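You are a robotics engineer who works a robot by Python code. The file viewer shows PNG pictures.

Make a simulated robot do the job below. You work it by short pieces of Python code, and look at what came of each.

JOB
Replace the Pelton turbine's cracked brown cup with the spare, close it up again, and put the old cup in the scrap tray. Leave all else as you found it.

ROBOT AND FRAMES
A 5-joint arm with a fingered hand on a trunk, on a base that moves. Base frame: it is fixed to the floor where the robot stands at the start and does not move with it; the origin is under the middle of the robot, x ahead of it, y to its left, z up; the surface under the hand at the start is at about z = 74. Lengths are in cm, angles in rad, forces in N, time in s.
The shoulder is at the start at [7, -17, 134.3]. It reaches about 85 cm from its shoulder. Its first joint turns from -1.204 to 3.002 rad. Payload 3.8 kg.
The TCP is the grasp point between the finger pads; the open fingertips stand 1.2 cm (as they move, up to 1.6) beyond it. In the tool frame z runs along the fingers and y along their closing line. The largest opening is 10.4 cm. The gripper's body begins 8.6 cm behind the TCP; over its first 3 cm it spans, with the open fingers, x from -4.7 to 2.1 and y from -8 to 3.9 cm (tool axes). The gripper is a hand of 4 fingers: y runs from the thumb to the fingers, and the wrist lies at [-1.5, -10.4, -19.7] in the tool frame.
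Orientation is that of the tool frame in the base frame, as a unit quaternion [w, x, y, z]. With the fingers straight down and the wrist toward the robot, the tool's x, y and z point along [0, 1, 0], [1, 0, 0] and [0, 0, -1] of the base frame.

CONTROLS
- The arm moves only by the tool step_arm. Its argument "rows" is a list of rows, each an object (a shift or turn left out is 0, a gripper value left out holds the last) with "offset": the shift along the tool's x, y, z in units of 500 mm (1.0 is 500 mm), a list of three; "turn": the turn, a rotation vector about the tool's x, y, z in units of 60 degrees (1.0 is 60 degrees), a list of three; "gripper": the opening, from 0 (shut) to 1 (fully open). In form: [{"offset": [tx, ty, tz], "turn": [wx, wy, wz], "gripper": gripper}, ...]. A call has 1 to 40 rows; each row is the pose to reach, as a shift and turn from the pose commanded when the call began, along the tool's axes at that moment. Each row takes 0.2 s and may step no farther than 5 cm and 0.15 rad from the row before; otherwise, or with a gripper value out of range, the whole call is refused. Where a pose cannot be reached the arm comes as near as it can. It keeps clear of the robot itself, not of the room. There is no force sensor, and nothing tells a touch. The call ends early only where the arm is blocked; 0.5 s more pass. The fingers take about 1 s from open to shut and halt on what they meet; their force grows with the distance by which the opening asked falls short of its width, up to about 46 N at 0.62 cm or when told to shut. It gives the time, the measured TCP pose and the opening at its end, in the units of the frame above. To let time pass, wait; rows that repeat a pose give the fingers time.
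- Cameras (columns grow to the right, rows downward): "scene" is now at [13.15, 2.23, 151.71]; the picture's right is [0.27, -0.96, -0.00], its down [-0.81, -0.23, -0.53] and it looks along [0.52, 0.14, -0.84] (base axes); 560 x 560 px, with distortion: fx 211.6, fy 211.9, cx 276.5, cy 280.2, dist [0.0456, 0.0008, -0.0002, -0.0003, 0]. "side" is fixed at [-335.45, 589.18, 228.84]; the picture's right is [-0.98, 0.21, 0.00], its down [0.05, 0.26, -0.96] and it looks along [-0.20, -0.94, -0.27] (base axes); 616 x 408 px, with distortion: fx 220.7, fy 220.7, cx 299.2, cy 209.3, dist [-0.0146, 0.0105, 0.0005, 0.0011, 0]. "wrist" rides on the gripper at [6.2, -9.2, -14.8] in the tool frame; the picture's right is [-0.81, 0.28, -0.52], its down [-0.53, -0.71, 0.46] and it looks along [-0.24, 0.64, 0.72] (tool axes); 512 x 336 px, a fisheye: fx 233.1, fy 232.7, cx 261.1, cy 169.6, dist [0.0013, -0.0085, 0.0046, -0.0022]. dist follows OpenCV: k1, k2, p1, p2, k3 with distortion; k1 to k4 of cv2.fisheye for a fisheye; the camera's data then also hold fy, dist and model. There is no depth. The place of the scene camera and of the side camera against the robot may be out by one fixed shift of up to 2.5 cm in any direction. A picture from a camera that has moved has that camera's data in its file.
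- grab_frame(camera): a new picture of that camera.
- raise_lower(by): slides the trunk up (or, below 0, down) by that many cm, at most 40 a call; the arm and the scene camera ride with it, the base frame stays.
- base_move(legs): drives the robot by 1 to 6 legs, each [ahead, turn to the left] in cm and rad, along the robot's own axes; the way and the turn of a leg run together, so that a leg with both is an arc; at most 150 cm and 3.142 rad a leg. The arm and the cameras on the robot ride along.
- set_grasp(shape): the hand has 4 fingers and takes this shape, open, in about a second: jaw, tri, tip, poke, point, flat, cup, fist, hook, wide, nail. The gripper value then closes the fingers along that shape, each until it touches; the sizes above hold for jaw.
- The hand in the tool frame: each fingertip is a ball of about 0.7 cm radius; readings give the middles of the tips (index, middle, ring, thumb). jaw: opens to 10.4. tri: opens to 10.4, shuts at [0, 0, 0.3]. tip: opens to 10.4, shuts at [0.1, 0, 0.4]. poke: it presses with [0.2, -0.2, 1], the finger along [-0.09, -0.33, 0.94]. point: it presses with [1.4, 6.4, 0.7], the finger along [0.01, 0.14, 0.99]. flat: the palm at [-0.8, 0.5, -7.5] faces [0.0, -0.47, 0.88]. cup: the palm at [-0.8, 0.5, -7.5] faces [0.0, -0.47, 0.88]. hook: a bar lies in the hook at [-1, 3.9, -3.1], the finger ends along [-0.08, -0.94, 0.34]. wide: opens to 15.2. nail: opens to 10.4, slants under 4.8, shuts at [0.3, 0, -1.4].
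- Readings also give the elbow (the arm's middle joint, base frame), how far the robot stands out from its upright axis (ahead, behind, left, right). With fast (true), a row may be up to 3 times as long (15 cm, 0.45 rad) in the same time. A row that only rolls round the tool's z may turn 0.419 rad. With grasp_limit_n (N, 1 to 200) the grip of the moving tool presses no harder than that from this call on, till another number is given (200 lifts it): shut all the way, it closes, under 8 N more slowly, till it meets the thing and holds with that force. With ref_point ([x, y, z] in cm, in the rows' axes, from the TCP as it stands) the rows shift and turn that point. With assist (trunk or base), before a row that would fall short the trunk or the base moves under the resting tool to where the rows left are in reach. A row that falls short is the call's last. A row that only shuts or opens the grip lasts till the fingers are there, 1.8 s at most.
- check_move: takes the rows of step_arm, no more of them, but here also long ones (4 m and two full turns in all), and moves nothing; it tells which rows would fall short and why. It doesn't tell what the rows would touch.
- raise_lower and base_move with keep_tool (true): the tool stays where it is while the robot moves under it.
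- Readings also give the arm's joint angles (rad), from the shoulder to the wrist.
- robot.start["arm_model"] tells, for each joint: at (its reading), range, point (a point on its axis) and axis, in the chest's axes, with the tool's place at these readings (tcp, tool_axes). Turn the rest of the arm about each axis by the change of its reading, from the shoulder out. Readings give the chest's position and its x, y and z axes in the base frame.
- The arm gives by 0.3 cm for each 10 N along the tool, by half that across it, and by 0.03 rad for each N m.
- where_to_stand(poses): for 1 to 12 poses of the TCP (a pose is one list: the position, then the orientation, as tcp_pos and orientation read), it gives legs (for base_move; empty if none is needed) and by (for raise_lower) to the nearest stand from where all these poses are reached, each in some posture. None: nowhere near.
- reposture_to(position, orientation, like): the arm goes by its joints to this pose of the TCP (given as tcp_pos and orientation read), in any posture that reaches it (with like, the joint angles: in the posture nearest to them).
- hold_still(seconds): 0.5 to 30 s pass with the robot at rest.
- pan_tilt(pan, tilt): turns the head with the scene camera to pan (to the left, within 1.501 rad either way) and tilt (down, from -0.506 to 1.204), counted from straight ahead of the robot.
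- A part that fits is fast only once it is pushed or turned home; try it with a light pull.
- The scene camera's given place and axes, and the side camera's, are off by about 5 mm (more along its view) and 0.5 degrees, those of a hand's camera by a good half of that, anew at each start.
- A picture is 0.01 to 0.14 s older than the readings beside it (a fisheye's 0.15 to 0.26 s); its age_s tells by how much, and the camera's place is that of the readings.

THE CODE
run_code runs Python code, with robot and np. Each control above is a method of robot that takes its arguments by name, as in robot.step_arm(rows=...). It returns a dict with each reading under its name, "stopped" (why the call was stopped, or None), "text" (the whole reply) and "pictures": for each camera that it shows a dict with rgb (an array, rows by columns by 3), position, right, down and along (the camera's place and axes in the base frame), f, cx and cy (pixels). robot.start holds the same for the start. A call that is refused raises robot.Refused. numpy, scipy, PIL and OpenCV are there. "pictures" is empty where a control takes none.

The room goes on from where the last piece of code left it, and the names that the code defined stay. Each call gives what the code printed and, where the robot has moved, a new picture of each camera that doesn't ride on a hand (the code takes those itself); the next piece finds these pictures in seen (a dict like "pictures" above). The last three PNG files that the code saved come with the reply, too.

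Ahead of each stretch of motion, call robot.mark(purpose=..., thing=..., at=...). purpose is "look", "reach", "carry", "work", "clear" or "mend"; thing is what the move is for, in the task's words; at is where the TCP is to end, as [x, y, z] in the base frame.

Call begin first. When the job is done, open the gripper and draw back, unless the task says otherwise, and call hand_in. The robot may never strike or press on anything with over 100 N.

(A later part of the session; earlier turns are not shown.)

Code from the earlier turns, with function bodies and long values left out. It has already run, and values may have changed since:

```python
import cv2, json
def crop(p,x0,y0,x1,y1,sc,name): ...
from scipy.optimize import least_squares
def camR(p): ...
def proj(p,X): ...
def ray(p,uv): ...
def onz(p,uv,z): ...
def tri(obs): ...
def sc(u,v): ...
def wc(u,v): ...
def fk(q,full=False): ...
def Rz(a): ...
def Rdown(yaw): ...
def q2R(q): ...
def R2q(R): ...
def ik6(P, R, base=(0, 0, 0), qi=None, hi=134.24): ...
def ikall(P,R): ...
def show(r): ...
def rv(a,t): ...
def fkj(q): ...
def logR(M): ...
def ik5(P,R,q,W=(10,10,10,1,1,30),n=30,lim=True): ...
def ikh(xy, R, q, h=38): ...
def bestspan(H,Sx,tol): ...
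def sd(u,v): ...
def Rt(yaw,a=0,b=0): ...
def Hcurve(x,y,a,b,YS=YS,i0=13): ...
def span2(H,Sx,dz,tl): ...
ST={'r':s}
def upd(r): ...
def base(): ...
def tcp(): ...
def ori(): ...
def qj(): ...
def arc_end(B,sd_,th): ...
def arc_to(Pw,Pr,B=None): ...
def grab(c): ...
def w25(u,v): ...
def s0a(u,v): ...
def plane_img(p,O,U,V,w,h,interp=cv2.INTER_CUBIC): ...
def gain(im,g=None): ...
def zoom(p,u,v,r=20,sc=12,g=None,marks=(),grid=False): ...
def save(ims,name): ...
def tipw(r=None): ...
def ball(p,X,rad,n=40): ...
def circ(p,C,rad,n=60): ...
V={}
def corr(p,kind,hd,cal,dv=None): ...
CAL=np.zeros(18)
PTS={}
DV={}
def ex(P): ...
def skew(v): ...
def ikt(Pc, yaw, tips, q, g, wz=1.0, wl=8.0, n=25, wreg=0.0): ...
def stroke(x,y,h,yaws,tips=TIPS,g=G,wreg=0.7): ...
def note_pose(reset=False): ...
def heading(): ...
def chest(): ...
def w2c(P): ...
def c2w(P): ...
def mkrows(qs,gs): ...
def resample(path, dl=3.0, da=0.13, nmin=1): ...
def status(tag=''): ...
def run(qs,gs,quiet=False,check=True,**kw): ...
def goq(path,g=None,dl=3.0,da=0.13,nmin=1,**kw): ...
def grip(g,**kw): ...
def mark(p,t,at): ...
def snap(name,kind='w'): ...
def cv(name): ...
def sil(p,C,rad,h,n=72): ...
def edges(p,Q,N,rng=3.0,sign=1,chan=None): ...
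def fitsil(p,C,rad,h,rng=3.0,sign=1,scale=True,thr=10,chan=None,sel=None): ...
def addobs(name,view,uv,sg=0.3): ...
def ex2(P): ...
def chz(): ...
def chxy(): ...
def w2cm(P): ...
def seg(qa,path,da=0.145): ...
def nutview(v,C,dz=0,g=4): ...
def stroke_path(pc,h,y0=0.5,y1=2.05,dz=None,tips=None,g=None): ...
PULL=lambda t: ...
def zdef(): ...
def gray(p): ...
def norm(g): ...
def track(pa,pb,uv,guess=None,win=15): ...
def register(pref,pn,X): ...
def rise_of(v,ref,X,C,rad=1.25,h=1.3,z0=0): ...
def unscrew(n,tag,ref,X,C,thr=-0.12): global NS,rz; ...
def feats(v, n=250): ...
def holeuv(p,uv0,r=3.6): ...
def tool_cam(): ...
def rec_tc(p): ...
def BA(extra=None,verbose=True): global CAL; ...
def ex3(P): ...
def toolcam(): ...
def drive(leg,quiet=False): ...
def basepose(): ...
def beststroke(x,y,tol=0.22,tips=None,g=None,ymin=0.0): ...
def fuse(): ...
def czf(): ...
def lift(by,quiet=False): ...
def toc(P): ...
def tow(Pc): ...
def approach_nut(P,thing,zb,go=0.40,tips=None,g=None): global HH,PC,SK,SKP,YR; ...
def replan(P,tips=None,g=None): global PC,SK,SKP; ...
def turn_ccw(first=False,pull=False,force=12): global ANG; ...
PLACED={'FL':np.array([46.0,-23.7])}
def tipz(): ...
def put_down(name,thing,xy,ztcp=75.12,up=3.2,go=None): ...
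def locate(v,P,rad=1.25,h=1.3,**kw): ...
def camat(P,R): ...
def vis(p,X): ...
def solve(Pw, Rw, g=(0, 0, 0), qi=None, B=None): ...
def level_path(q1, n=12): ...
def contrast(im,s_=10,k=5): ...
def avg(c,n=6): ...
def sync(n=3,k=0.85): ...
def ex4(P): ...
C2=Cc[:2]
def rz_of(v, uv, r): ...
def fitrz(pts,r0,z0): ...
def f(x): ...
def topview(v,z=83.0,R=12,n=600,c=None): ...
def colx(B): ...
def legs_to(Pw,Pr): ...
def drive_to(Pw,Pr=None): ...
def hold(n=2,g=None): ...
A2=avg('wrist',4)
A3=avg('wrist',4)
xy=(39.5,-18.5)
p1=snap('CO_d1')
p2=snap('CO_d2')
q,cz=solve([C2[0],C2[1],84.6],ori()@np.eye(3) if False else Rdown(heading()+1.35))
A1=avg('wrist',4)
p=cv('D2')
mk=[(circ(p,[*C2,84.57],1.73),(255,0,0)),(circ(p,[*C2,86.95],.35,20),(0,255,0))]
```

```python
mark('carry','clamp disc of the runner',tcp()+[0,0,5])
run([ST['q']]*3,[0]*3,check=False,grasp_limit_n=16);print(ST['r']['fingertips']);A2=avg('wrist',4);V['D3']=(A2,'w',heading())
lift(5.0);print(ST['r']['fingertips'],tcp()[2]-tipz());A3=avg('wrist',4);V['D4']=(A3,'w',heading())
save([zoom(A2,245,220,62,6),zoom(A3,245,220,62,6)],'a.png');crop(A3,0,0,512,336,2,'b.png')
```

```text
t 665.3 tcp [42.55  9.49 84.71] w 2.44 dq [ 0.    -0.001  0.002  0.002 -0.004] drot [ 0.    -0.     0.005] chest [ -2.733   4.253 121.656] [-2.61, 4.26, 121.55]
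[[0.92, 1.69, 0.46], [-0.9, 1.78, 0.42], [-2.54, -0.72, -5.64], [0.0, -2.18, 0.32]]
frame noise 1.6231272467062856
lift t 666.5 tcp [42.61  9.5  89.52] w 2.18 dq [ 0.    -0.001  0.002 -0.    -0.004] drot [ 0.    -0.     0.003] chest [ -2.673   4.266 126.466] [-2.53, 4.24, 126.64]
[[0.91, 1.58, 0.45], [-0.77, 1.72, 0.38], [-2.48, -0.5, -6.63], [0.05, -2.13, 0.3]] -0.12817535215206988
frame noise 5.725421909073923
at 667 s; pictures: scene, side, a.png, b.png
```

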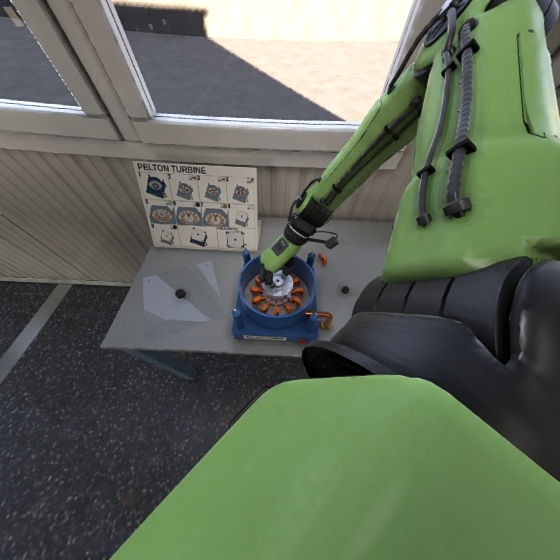

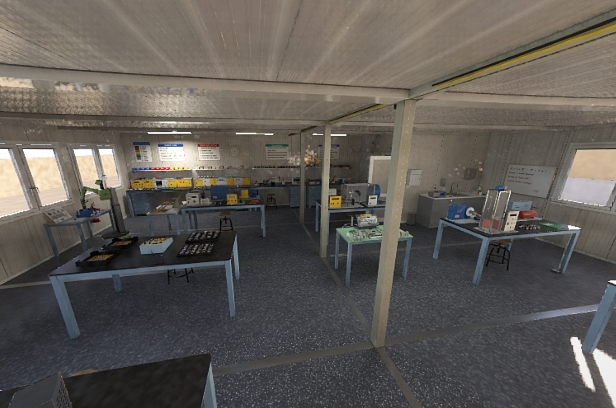

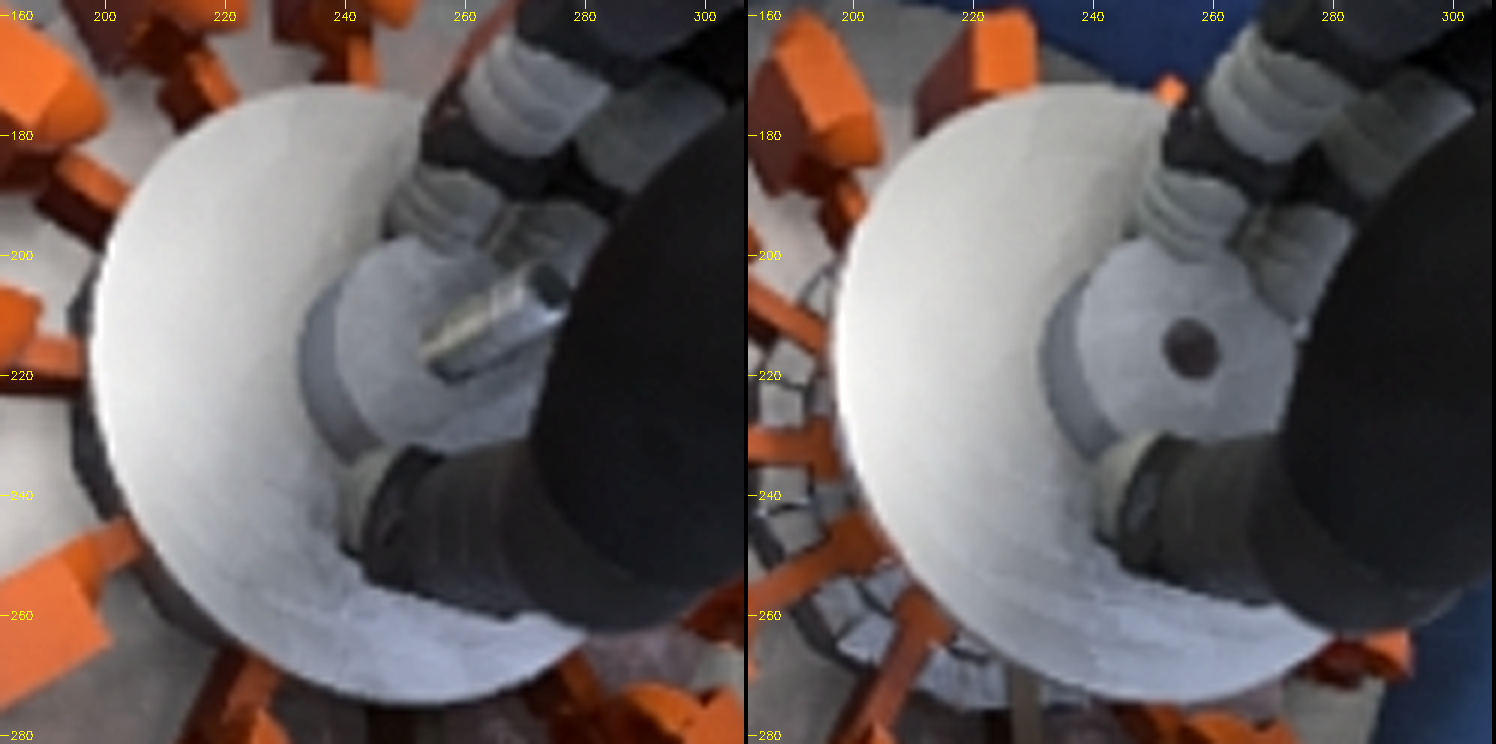

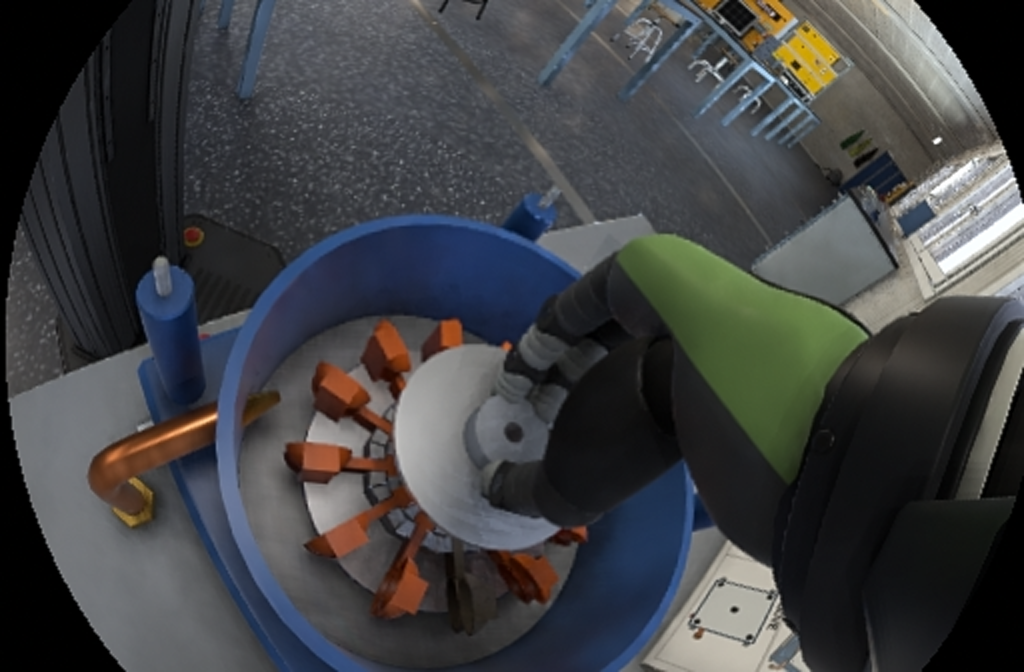

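```python
upd(robot.hold_still(seconds=1.5));print(ST['r']['fingertips'],ST['r']['gripper_width']);A4=avg('wrist',4);As=avg('scene',4)
save([zoom(A3,255,215,36,9),zoom(A4,255,215,36,9),zoom(As,277,280,22,14)],'a.png')
```

```text
[[0.91, 1.58, 0.45], [-0.83, 1.7, 0.39], [-2.56, -0.37, -6.57], [-0.15, -2.1, 0.37]] 2.17
frame noise 3.490737836528189
frame noise 1.1242963314720347
at 668 s; pictures: scene, side, a.png
```

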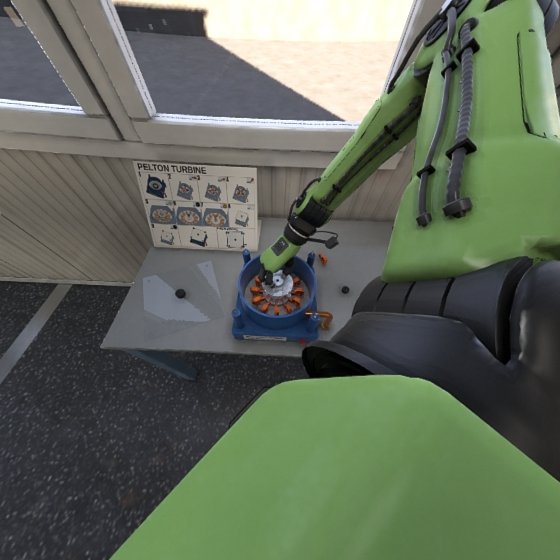

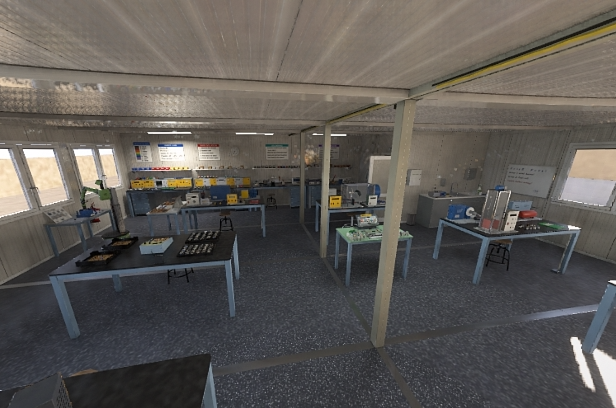

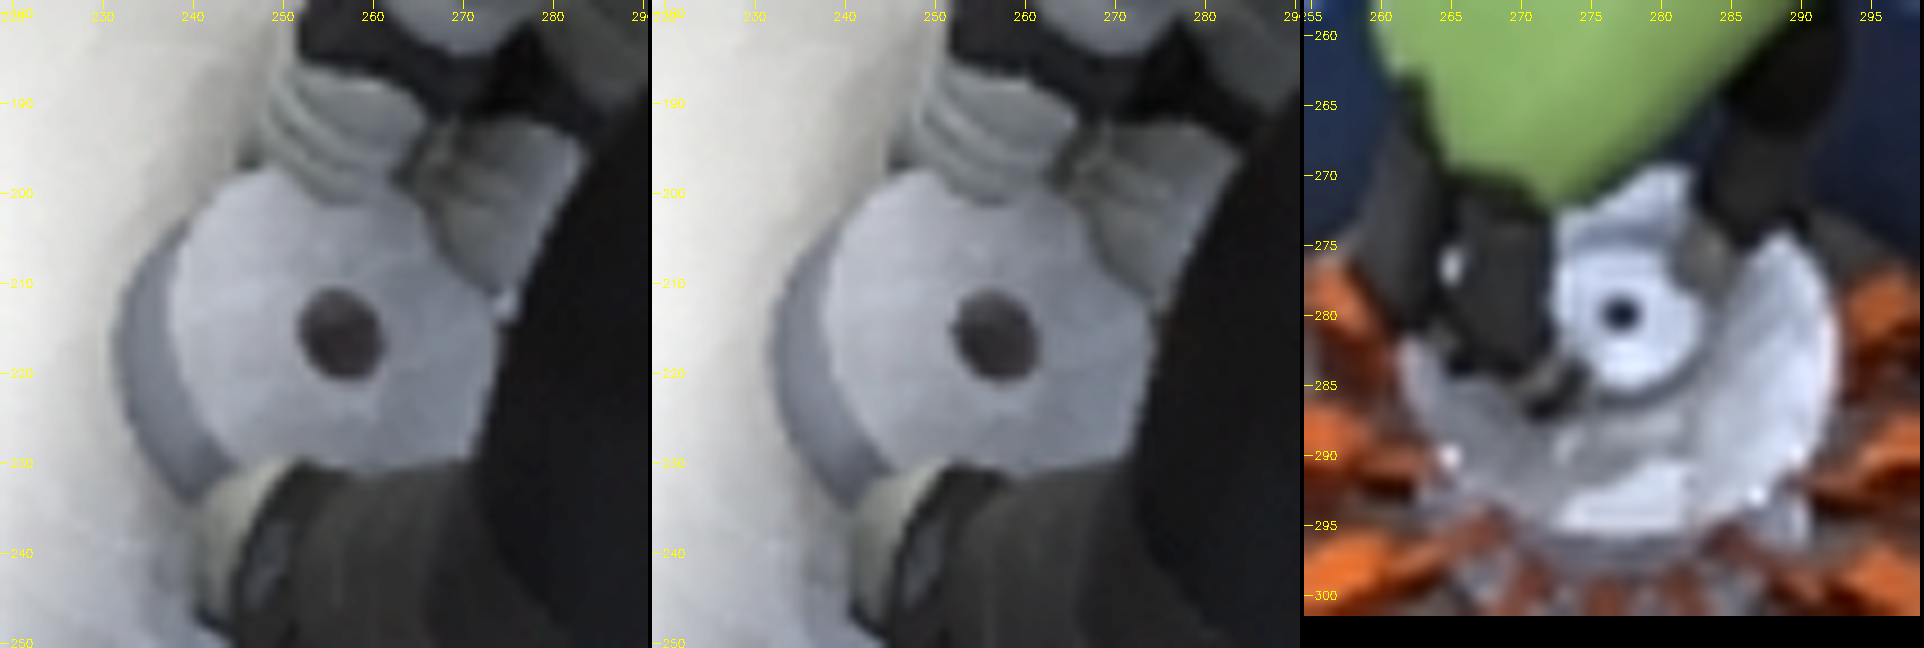

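```python
xy=(35.0,-41.0);mark('carry','clamp disc of the runner',[*xy,75.6])
lift(4.5,True);snap('D5');snap('D5s','s');drive_to(xy);snap('D6s','s')
lift(75.6-tipz());p1=snap('DI_d1');print('give',tcp()[2]-tipz())
mark('clear','clamp disc of the runner',tcp())
run([ST['q']]*3,[0.28,0.4,0.52],check=False);p2=snap('DI_d2');PLACED['DI']=tcp()[:2]
save([zoom(q,245,220,62,5) for q in(p1,p2)],'b.png')
lift(18.5);snap('DI_d3');snap('DI_d3s','s');crop(V['DI_d3'][0],0,0,512,336,2,'a.png')
```

```text
legs [[0.0, -1.16], [15.913, 0.0]] [12.101 -1.584 -0.376] col 15.4
drive t 673.7 tcp [ 33.28 -41.87  94.19] w 2.16 dq [-0.002  0.002  0.005 -0.005 -0.003] drot [-0.003 -0.001  0.003] chest [ 11.58   -1.782 131.136] [11.54, -1.93, 131.16]
lift t 676.3 tcp [ 33.48 -42.05  75.66] w 2.16 dq [ 0.    -0.     0.005 -0.004 -0.004] drot [-0.002  0.001  0.004] chest [ 11.752  -1.977 112.606] [11.84, -2.01, 112.66]
give 0.014390404904958132
 t 678.4 tcp [ 33.43 -42.07  75.61] w 5.49 dq [-0.002 -0.001  0.004 -0.004 -0.006] drot [-0.002  0.001  0.004] chest [ 11.693  -2.002 112.556] [11.82, -2.03, 112.66]
lift t 681.1 tcp [ 33.53 -42.07  93.97] w 5.43 dq [-0.002 -0.     0.005 -0.005 -0.004] drot [-0.002  0.001  0.004] chest [ 11.788  -2.004 130.916] [11.9, -2.12, 130.92]
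at 681 s; pictures: scene, side, b.png, a.png
```

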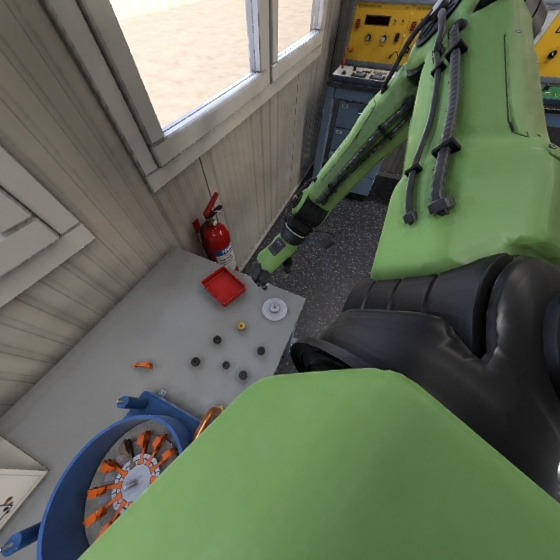

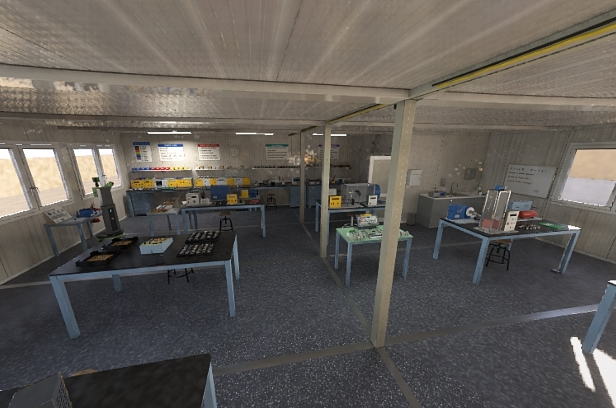

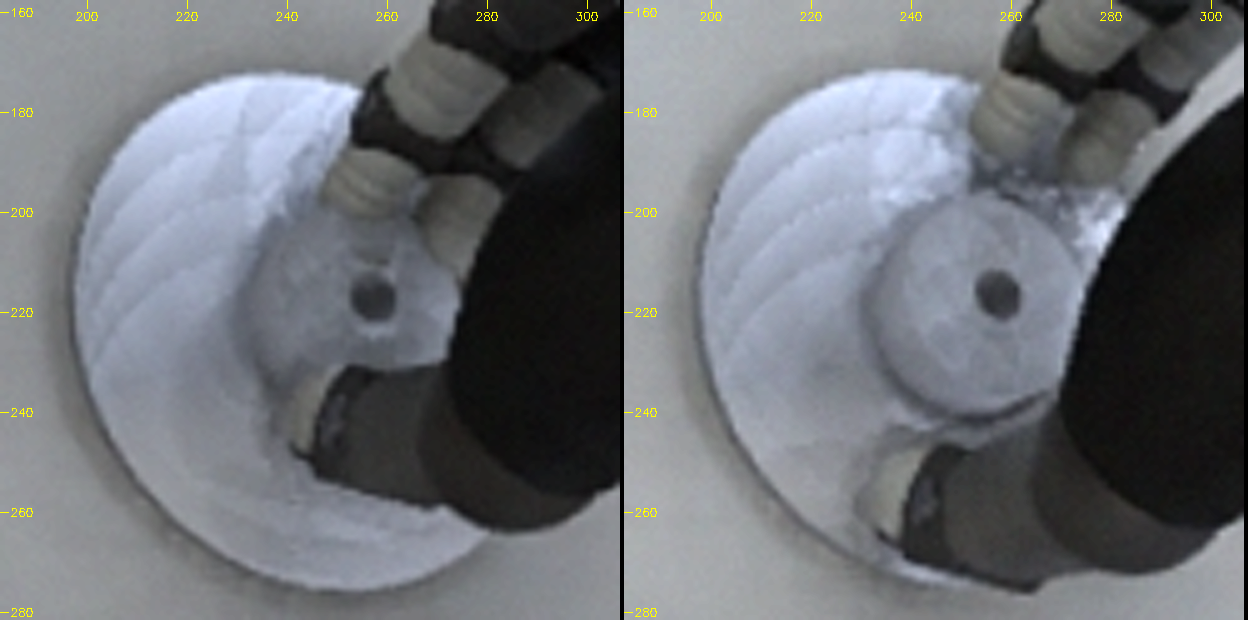

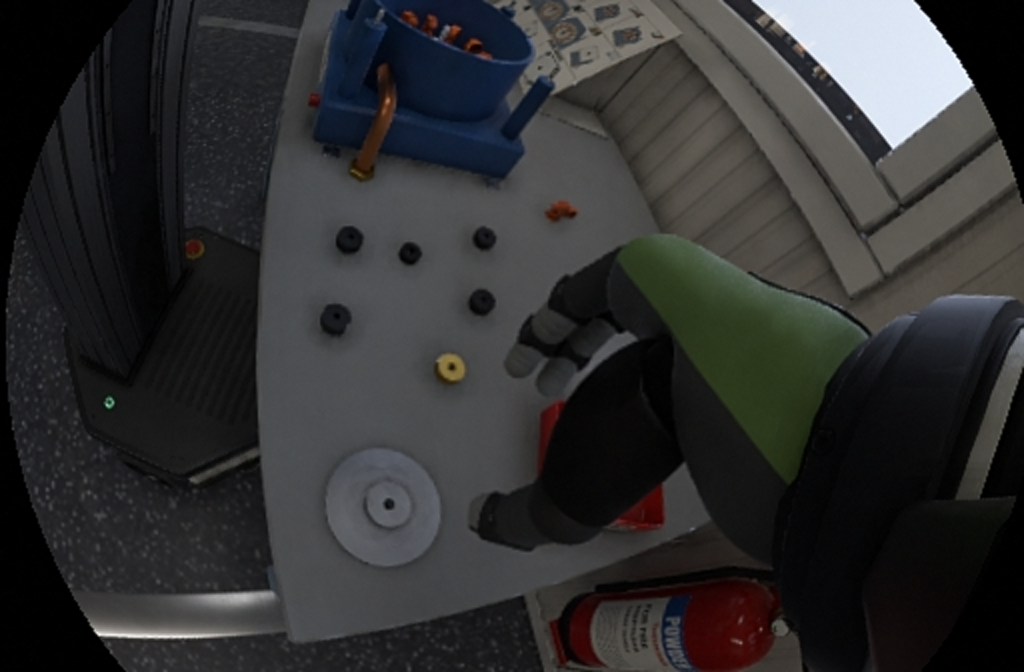

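```python
def zrect(p,u0,v0,u1,v1,sc,g=None,marks=(),lines=()):
    pad=cv2.copyMakeBorder(np.ascontiguousarray(p['rgb']),200,200,200,200,cv2.BORDER_CONSTANT)
    c=gain(cv2.resize(pad[v0+200:v1+200,u0+200:u1+200],None,fx=sc,fy=sc,interpolation=cv2.INTER_CUBIC),g).copy()
    T=lambda a,b:(int((a-u0+.5)*sc),int((b-v0+.5)*sc))
    for pts,col in marks:
        for a,b in np.atleast_2d(pts): cv2.circle(c,T(a,b),1 if len(np.atleast_2d(pts))>8 else 3,col,-1)
    for pts,col in lines:
        for a,b in zip(pts[:-1],pts[1:]): cv2.line(c,T(*a),T(*b),col,1,cv2.LINE_AA)
    st=5 if sc>=9 else 10
    for k in range(u0,u1):
        if k%st==0: x=T(k,0)[0];cv2.line(c,(x,0),(x,8),(255,255,0),1);cv2.putText(c,str(k),(x-12,20),0,0.38,(255,255,0),1)
    for k in range(v0,v1):
        if k%st==0: y=T(0,k)[1];cv2.line(c,(0,y),(8,y),(255,255,0),1);cv2.putText(c,str(k),(10,y+4),0,0.38,(255,255,0),1)
    return c
save(zrect(cv('D2'),140,125,260,240,11,g=1.7),'a.png');save(zrect(cv('D2'),150,235,330,330,8,g=2.2),'b.png');save(zrect(cv('D4'),135,205,290,325,9,g=1.9),'c.png')
```

```text
at 681 s; pictures: a.png, b.png, c.png
```

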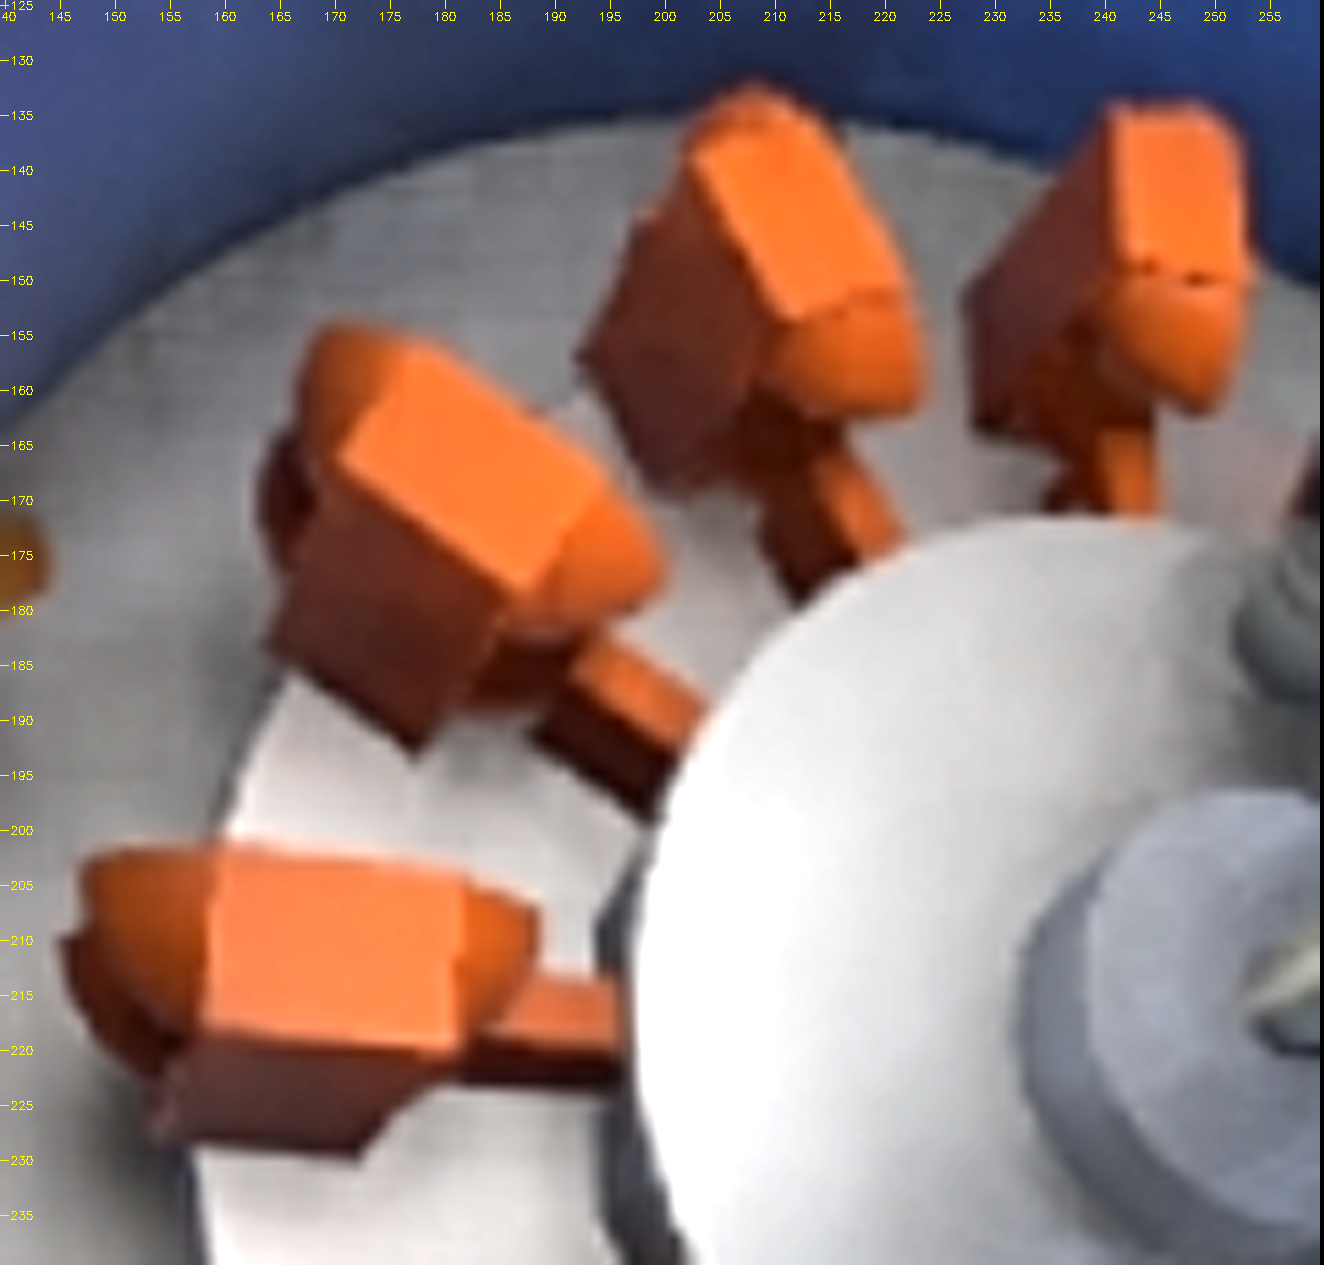

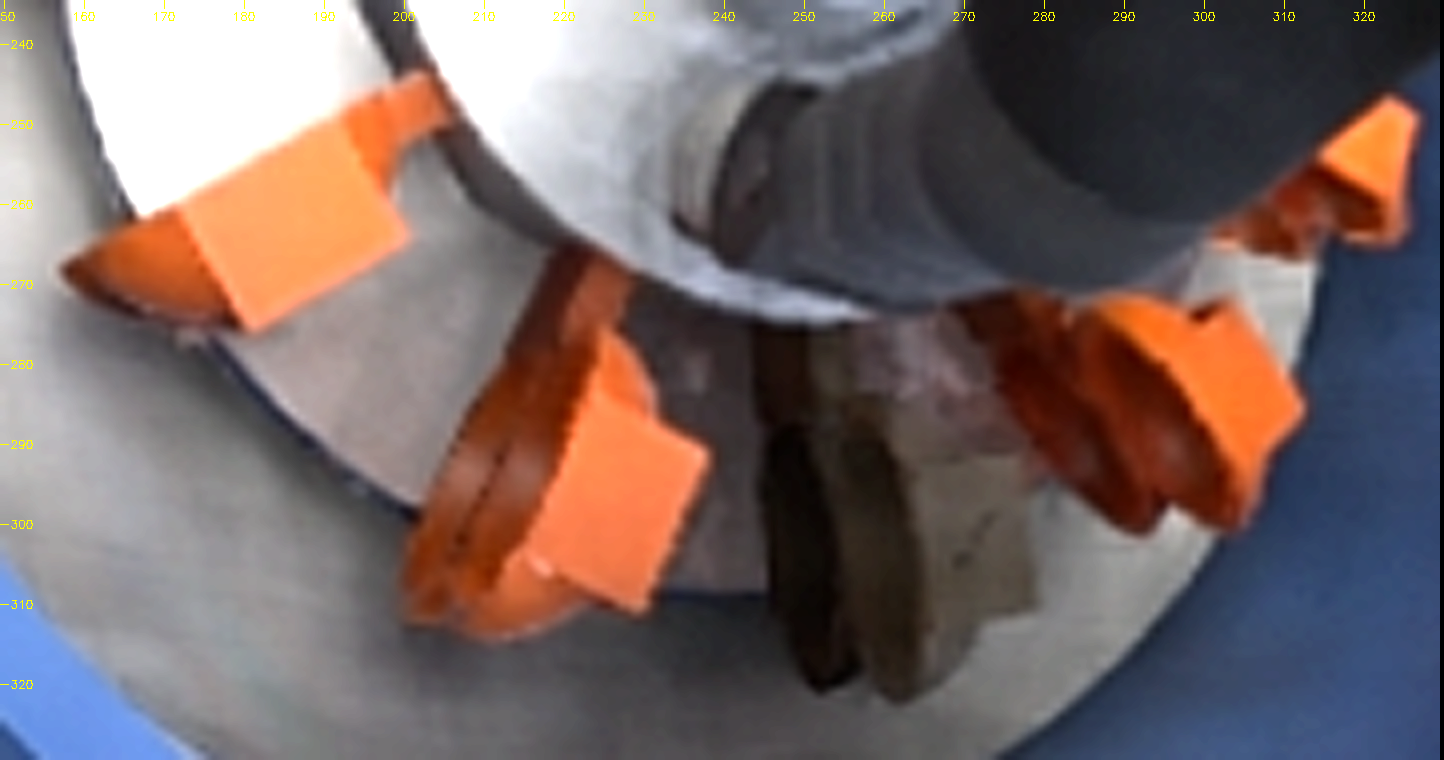

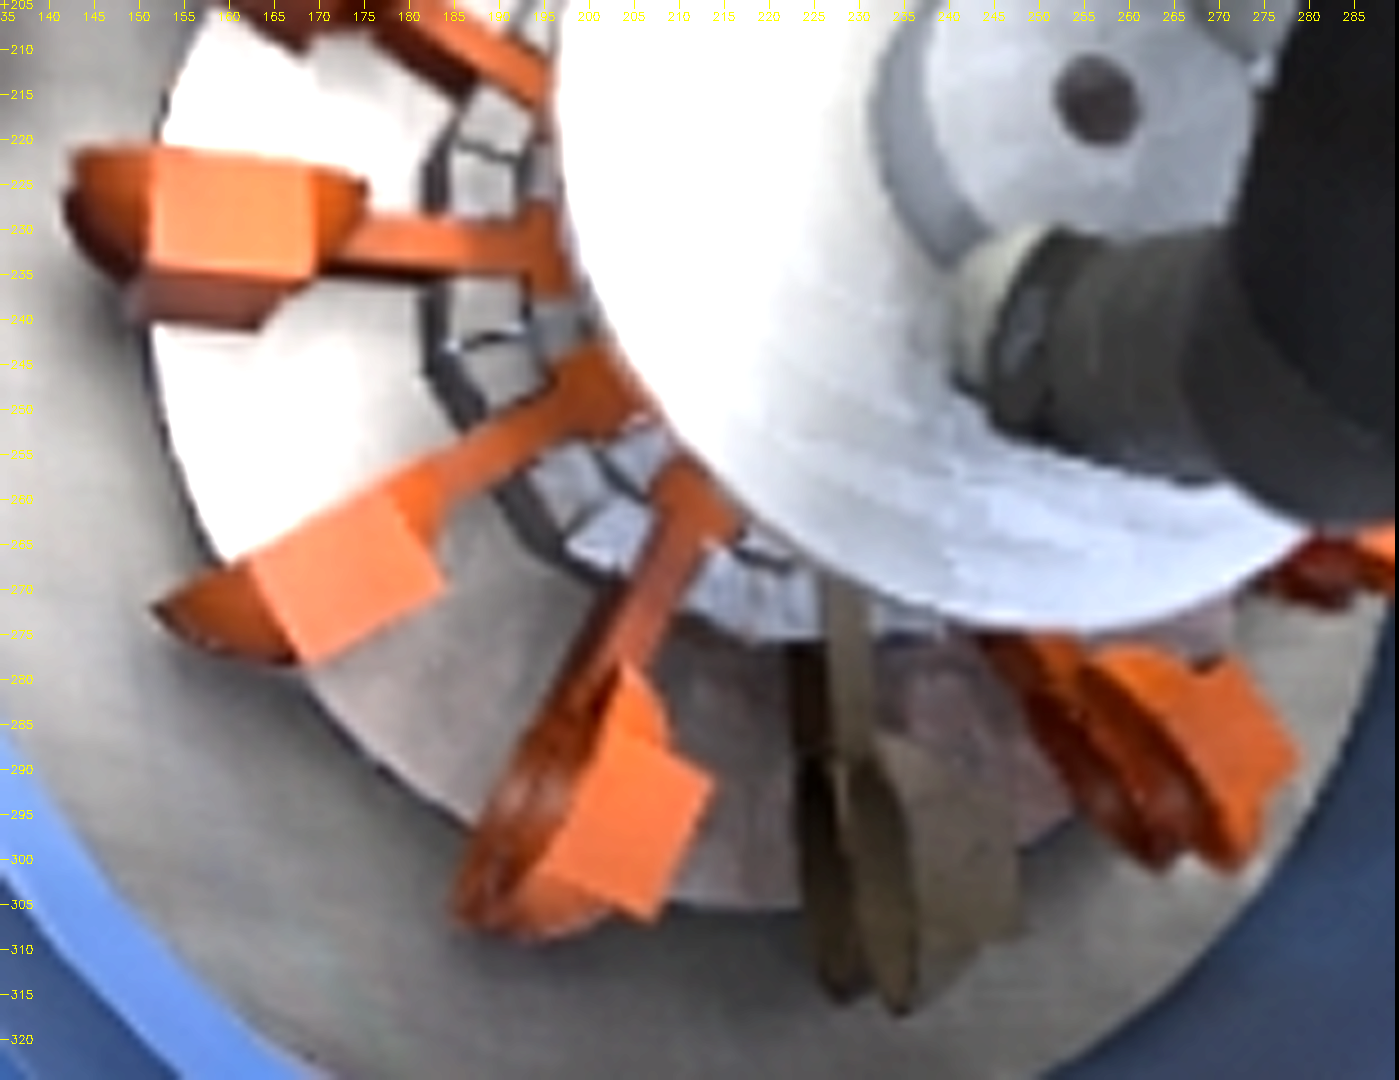

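```python
# corner code: o/i outer/inner, f/b front(CW)/back(CCW), t/m top/bottom; T = root's top corners
CO=[('D2',-3,'oft',(159.5,202)),('D2',-3,'obt',(158,218)),('D2',-3,'ibt',(181,219.8)),('D2',-3,'ift',(182,204.5)),('D2',-3,'ibm',(172.3,229.8)),('D2',-3,'obm',(153.5,228.3)),
('D2',-4,'obt',(170.5,166.3)),('D2',-4,'ibt',(187,178.5)),('D2',-4,'ift',(194.3,168)),('D2',-4,'ibm',(177.5,193.5)),('D2',-4,'obm',(163.7,183)),
('D2',-5,'obt',(202.3,138.5)),('D2',-5,'ibt',(211.3,153.5)),('D2',-5,'obm',(192,157)),('D2',-5,'ibm',(200.5,170)),
('D2',-2,'oft',(172,260.3)),('D2',-2,'obt',(181,276)),('D2',-2,'ibt',(200.7,264.2)),('D2',-2,'ift',(192,249.5)),
('D2',-1,'obt',(230,311)),('D2',-1,'ibt',(238.3,291.5)),('D2',-1,'oft',(215.5,304)),('D2',0,'ibt',(277.7,291)),('D2',0,'obt',(279.3,310)),
('D4',-3,'oft',(151.8,221)),('D4',-3,'obt',(151,234)),('D4',-3,'ibt',(169.3,235)),('D4',-3,'ift',(169.7,222.3)),('D4',-3,'ibm',(163.3,241)),
('D4',-2,'oft',(162.3,267)),('D4',-2,'obt',(169,278.5)),('D4',-2,'ibt',(184.3,270)),('D4',-2,'ift',(177.5,259)),
('D4',-1,'obt',(207,307)),('D4',-1,'ibt',(213.8,291.7)),('D4',0,'ibt',(246.8,292.5)),('D4',0,'obt',(248.3,308)),
('R2',-1,'ibt',(156.7,213)),('R2',-1,'obt',(167.7,222.7)),('R2',-4,'obt',(66,237.5)),('R2',-4,'ibt',(75.7,226.3)),('R2',1,'ibt',(161,163.3)),('R2',1,'obt',(173.5,160)),
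('D4',-3,'Tof',(193,227)),('D4',-3,'Tob',(193,237.3)),('D4',-2,'Tof',(195.5,245.3)),('D4',-2,'Tob',(201,253.5)),('D4',-2,'Tib',(206.5,250.3)),('D4',-1,'Tof',(207,259.5)),('D4',-1,'Tob',(215.7,264.7))]
M0=dict(phi=-0.54,ri=6.0,ro=7.6,tf=-0.2,tb=1.0,zt=84.0,zm=81.2,Ti=2.9,To=3.5,Tw=0.5,zs=83.1,cx=C2[0],cy=C2[1])
def cupX(M,k,loc):
    return np.array([M['cx'],M['cy'],0])+np.atleast_2d(loc)@Rz(M['phi']+k*np.pi/6).T
def corner(M,c):
    if c[0]=='T': return [M['To'] if c[1]=='o' else M['Ti'],-M['Tw'] if c[2]=='f' else M['Tw'],M['zs']]
    return [M['ro'] if c[0]=='o' else M['ri'],M['tf'] if c[1]=='f' else M['tb'],M['zt'] if c[2]=='t' else M['zm']]
def fitcup(CO,M0,extra_obs=()):
    ks=list(M0);vs=sorted(set(o[0] for o in CO))
    def f(x):
        M=dict(zip(ks,x));r=[(M['cx']-C2[0])/.04,(M['cy']-C2[1])/.04,(M['zs']-83.1)/.2]
        for i,v in enumerate(vs):
            d=x[len(ks)+6*i:len(ks)+6*i+6];base_=DV.get(v);p=corr(*V[v],CAL,d+(0 if base_ is None else base_))
            r+=list(d/(np.r_[[.002]*3,[.09]*3]*(1 if base_ is None else .5)))
            ob=[o for o in CO if o[0]==v]
            r+=list(((proj(p,np.vstack([cupX(M,o[1],corner(M,o[2])) for o in ob]))-[o[3] for o in ob])/.45).ravel())
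            for vv,P,uv in extra_obs:
                if vv==v: r+=list((proj(p,P)[0]-uv)/.5)
        return np.array(r)
    r=least_squares(f,np.r_[list(M0.values()),np.zeros(6*len(vs))],loss='soft_l1');M=dict(zip(ks,r.x));sd_=np.sqrt(np.diag(np.linalg.pinv(r.jac.T@r.jac)))
    print({k:(round(float(M[k]),3),round(float(s_),2)) for k,s_ in zip(ks,sd_)},np.std(r.fun))
    return M,{v:r.x[len(ks)+6*i:len(ks)+6*i+6]+DV.get(v,0) for i,v in enumerate(vs)}
CM,dvs=fitcup(CO,M0,[('D2',PTS['NRs'],(74.5,74.7)),('D4',PTS['NRs'],(80.2,130.8))]);DV.update({k:v for k,v in dvs.items() if k not in DV});print(dvs)
def box(lo,hi):
    a,b,c=lo;d,e,f=hi
    return [np.array([[a,b,f],[d,b,f],[d,e,f],[a,e,f],[a,b,f]]),np.array([[a,b,c],[d,b,c],[d,e,c],[a,e,c],[a,b,c]])]+[np.array([[x,y,c],[x,y,f]]) for x in(a,d) for y in(b,e)]
def cupwire(M): return box((M['ri'],M['tf'],M['zm']),(M['ro'],M['tb'],M['zt']))+box((M['To'],-.25,M['zs']-1),(M['ri']-.6,.25,M['zs']))+box((M['Ti'],-M['Tw'],M['zs']-1),(M['To'],M['Tw'],M['zs']))
p=cv('D2');L=[(proj(p,cupX(CM,k,w)),(0,255,0)) for k in(-5,-4,-3,-2,-1,0) for w in cupwire(CM)]
save(zrect(p,140,125,290,330,6,g=1.9,lines=L),'a.png')
p=cv('D4');L=[(proj(p,cupX(CM,k,w)),(0,255,0)) for k in(-3,-2,-1,0) for w in cupwire(CM)]
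save(zrect(p,135,205,290,325,8,g=1.9,lines=L),'b.png')
```

```text
{'phi': (-0.546, 0.01), 'ri': (6.203, 0.03), 'ro': (7.762, 0.04), 'tf': (-0.217, 0.04), 'tb': (0.908, 0.04), 'zt': (84.615, 0.09), 'zm': (81.609, 0.12), 'Ti': (2.759, 0.07), 'To': (3.458, 0.04), 'Tw': (0.497, 0.02), 'zs': (82.893, 0.14), 'cx': (42.453, 0.03), 'cy': (9.503, 0.05)} 0.7326975835020945
{'D2': array([ 0.   ,  0.001, -0.   , -0.053,  0.094,  0.08 ]), 'D4': array([ 0.   ,  0.   , -0.   , -0.155, -0.013,  0.092]), 'R2': array([ 0.001,  0.   , -0.002,  0.032, -0.004, -0.023])}
at 681 s; pictures: a.png, b.png
```

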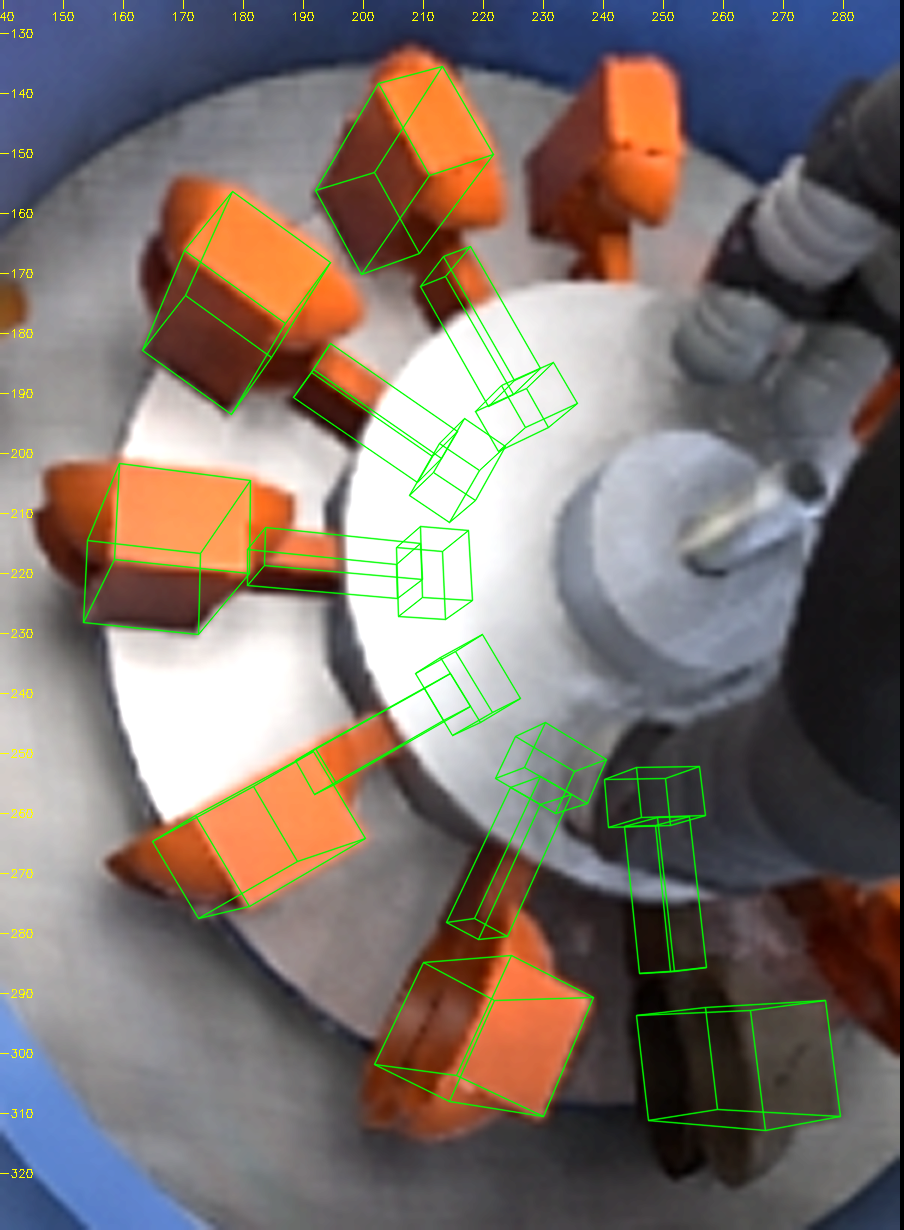

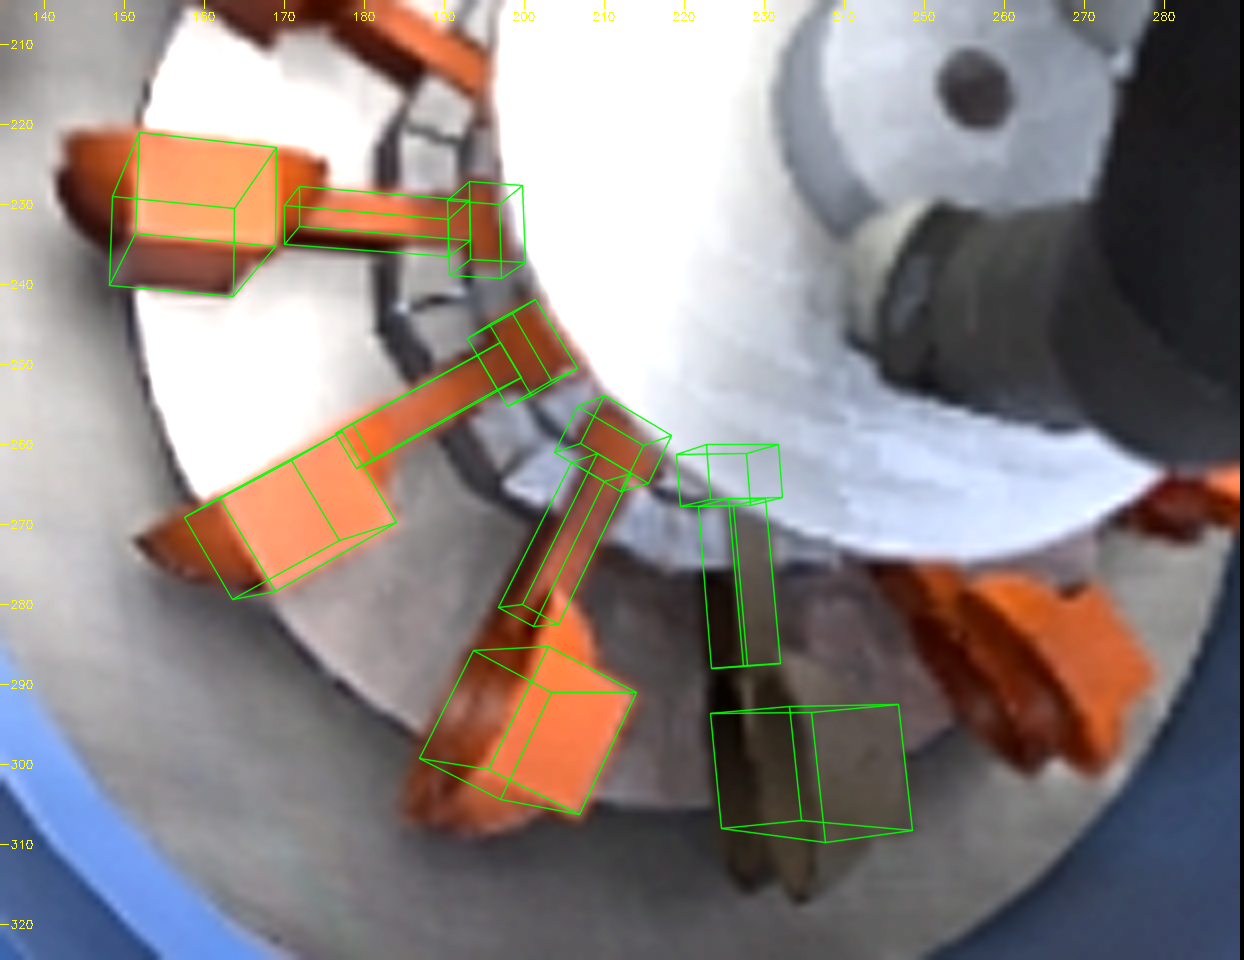

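```python
SP=np.array([62.3,-8.3,75.5]);ims=[]
for v in('W0','N15d','C5','FR_d3','R1','R2','B1','DI_d3'):
    p=cv(v);uv=proj(p,SP)[0];ims.append(zoom(p,*uv,22,9))
save(np.vstack([np.hstack(ims[:4]),np.hstack(ims[4:])]),'a.png')
```

```text
at 681 s; pictures: a.png
```

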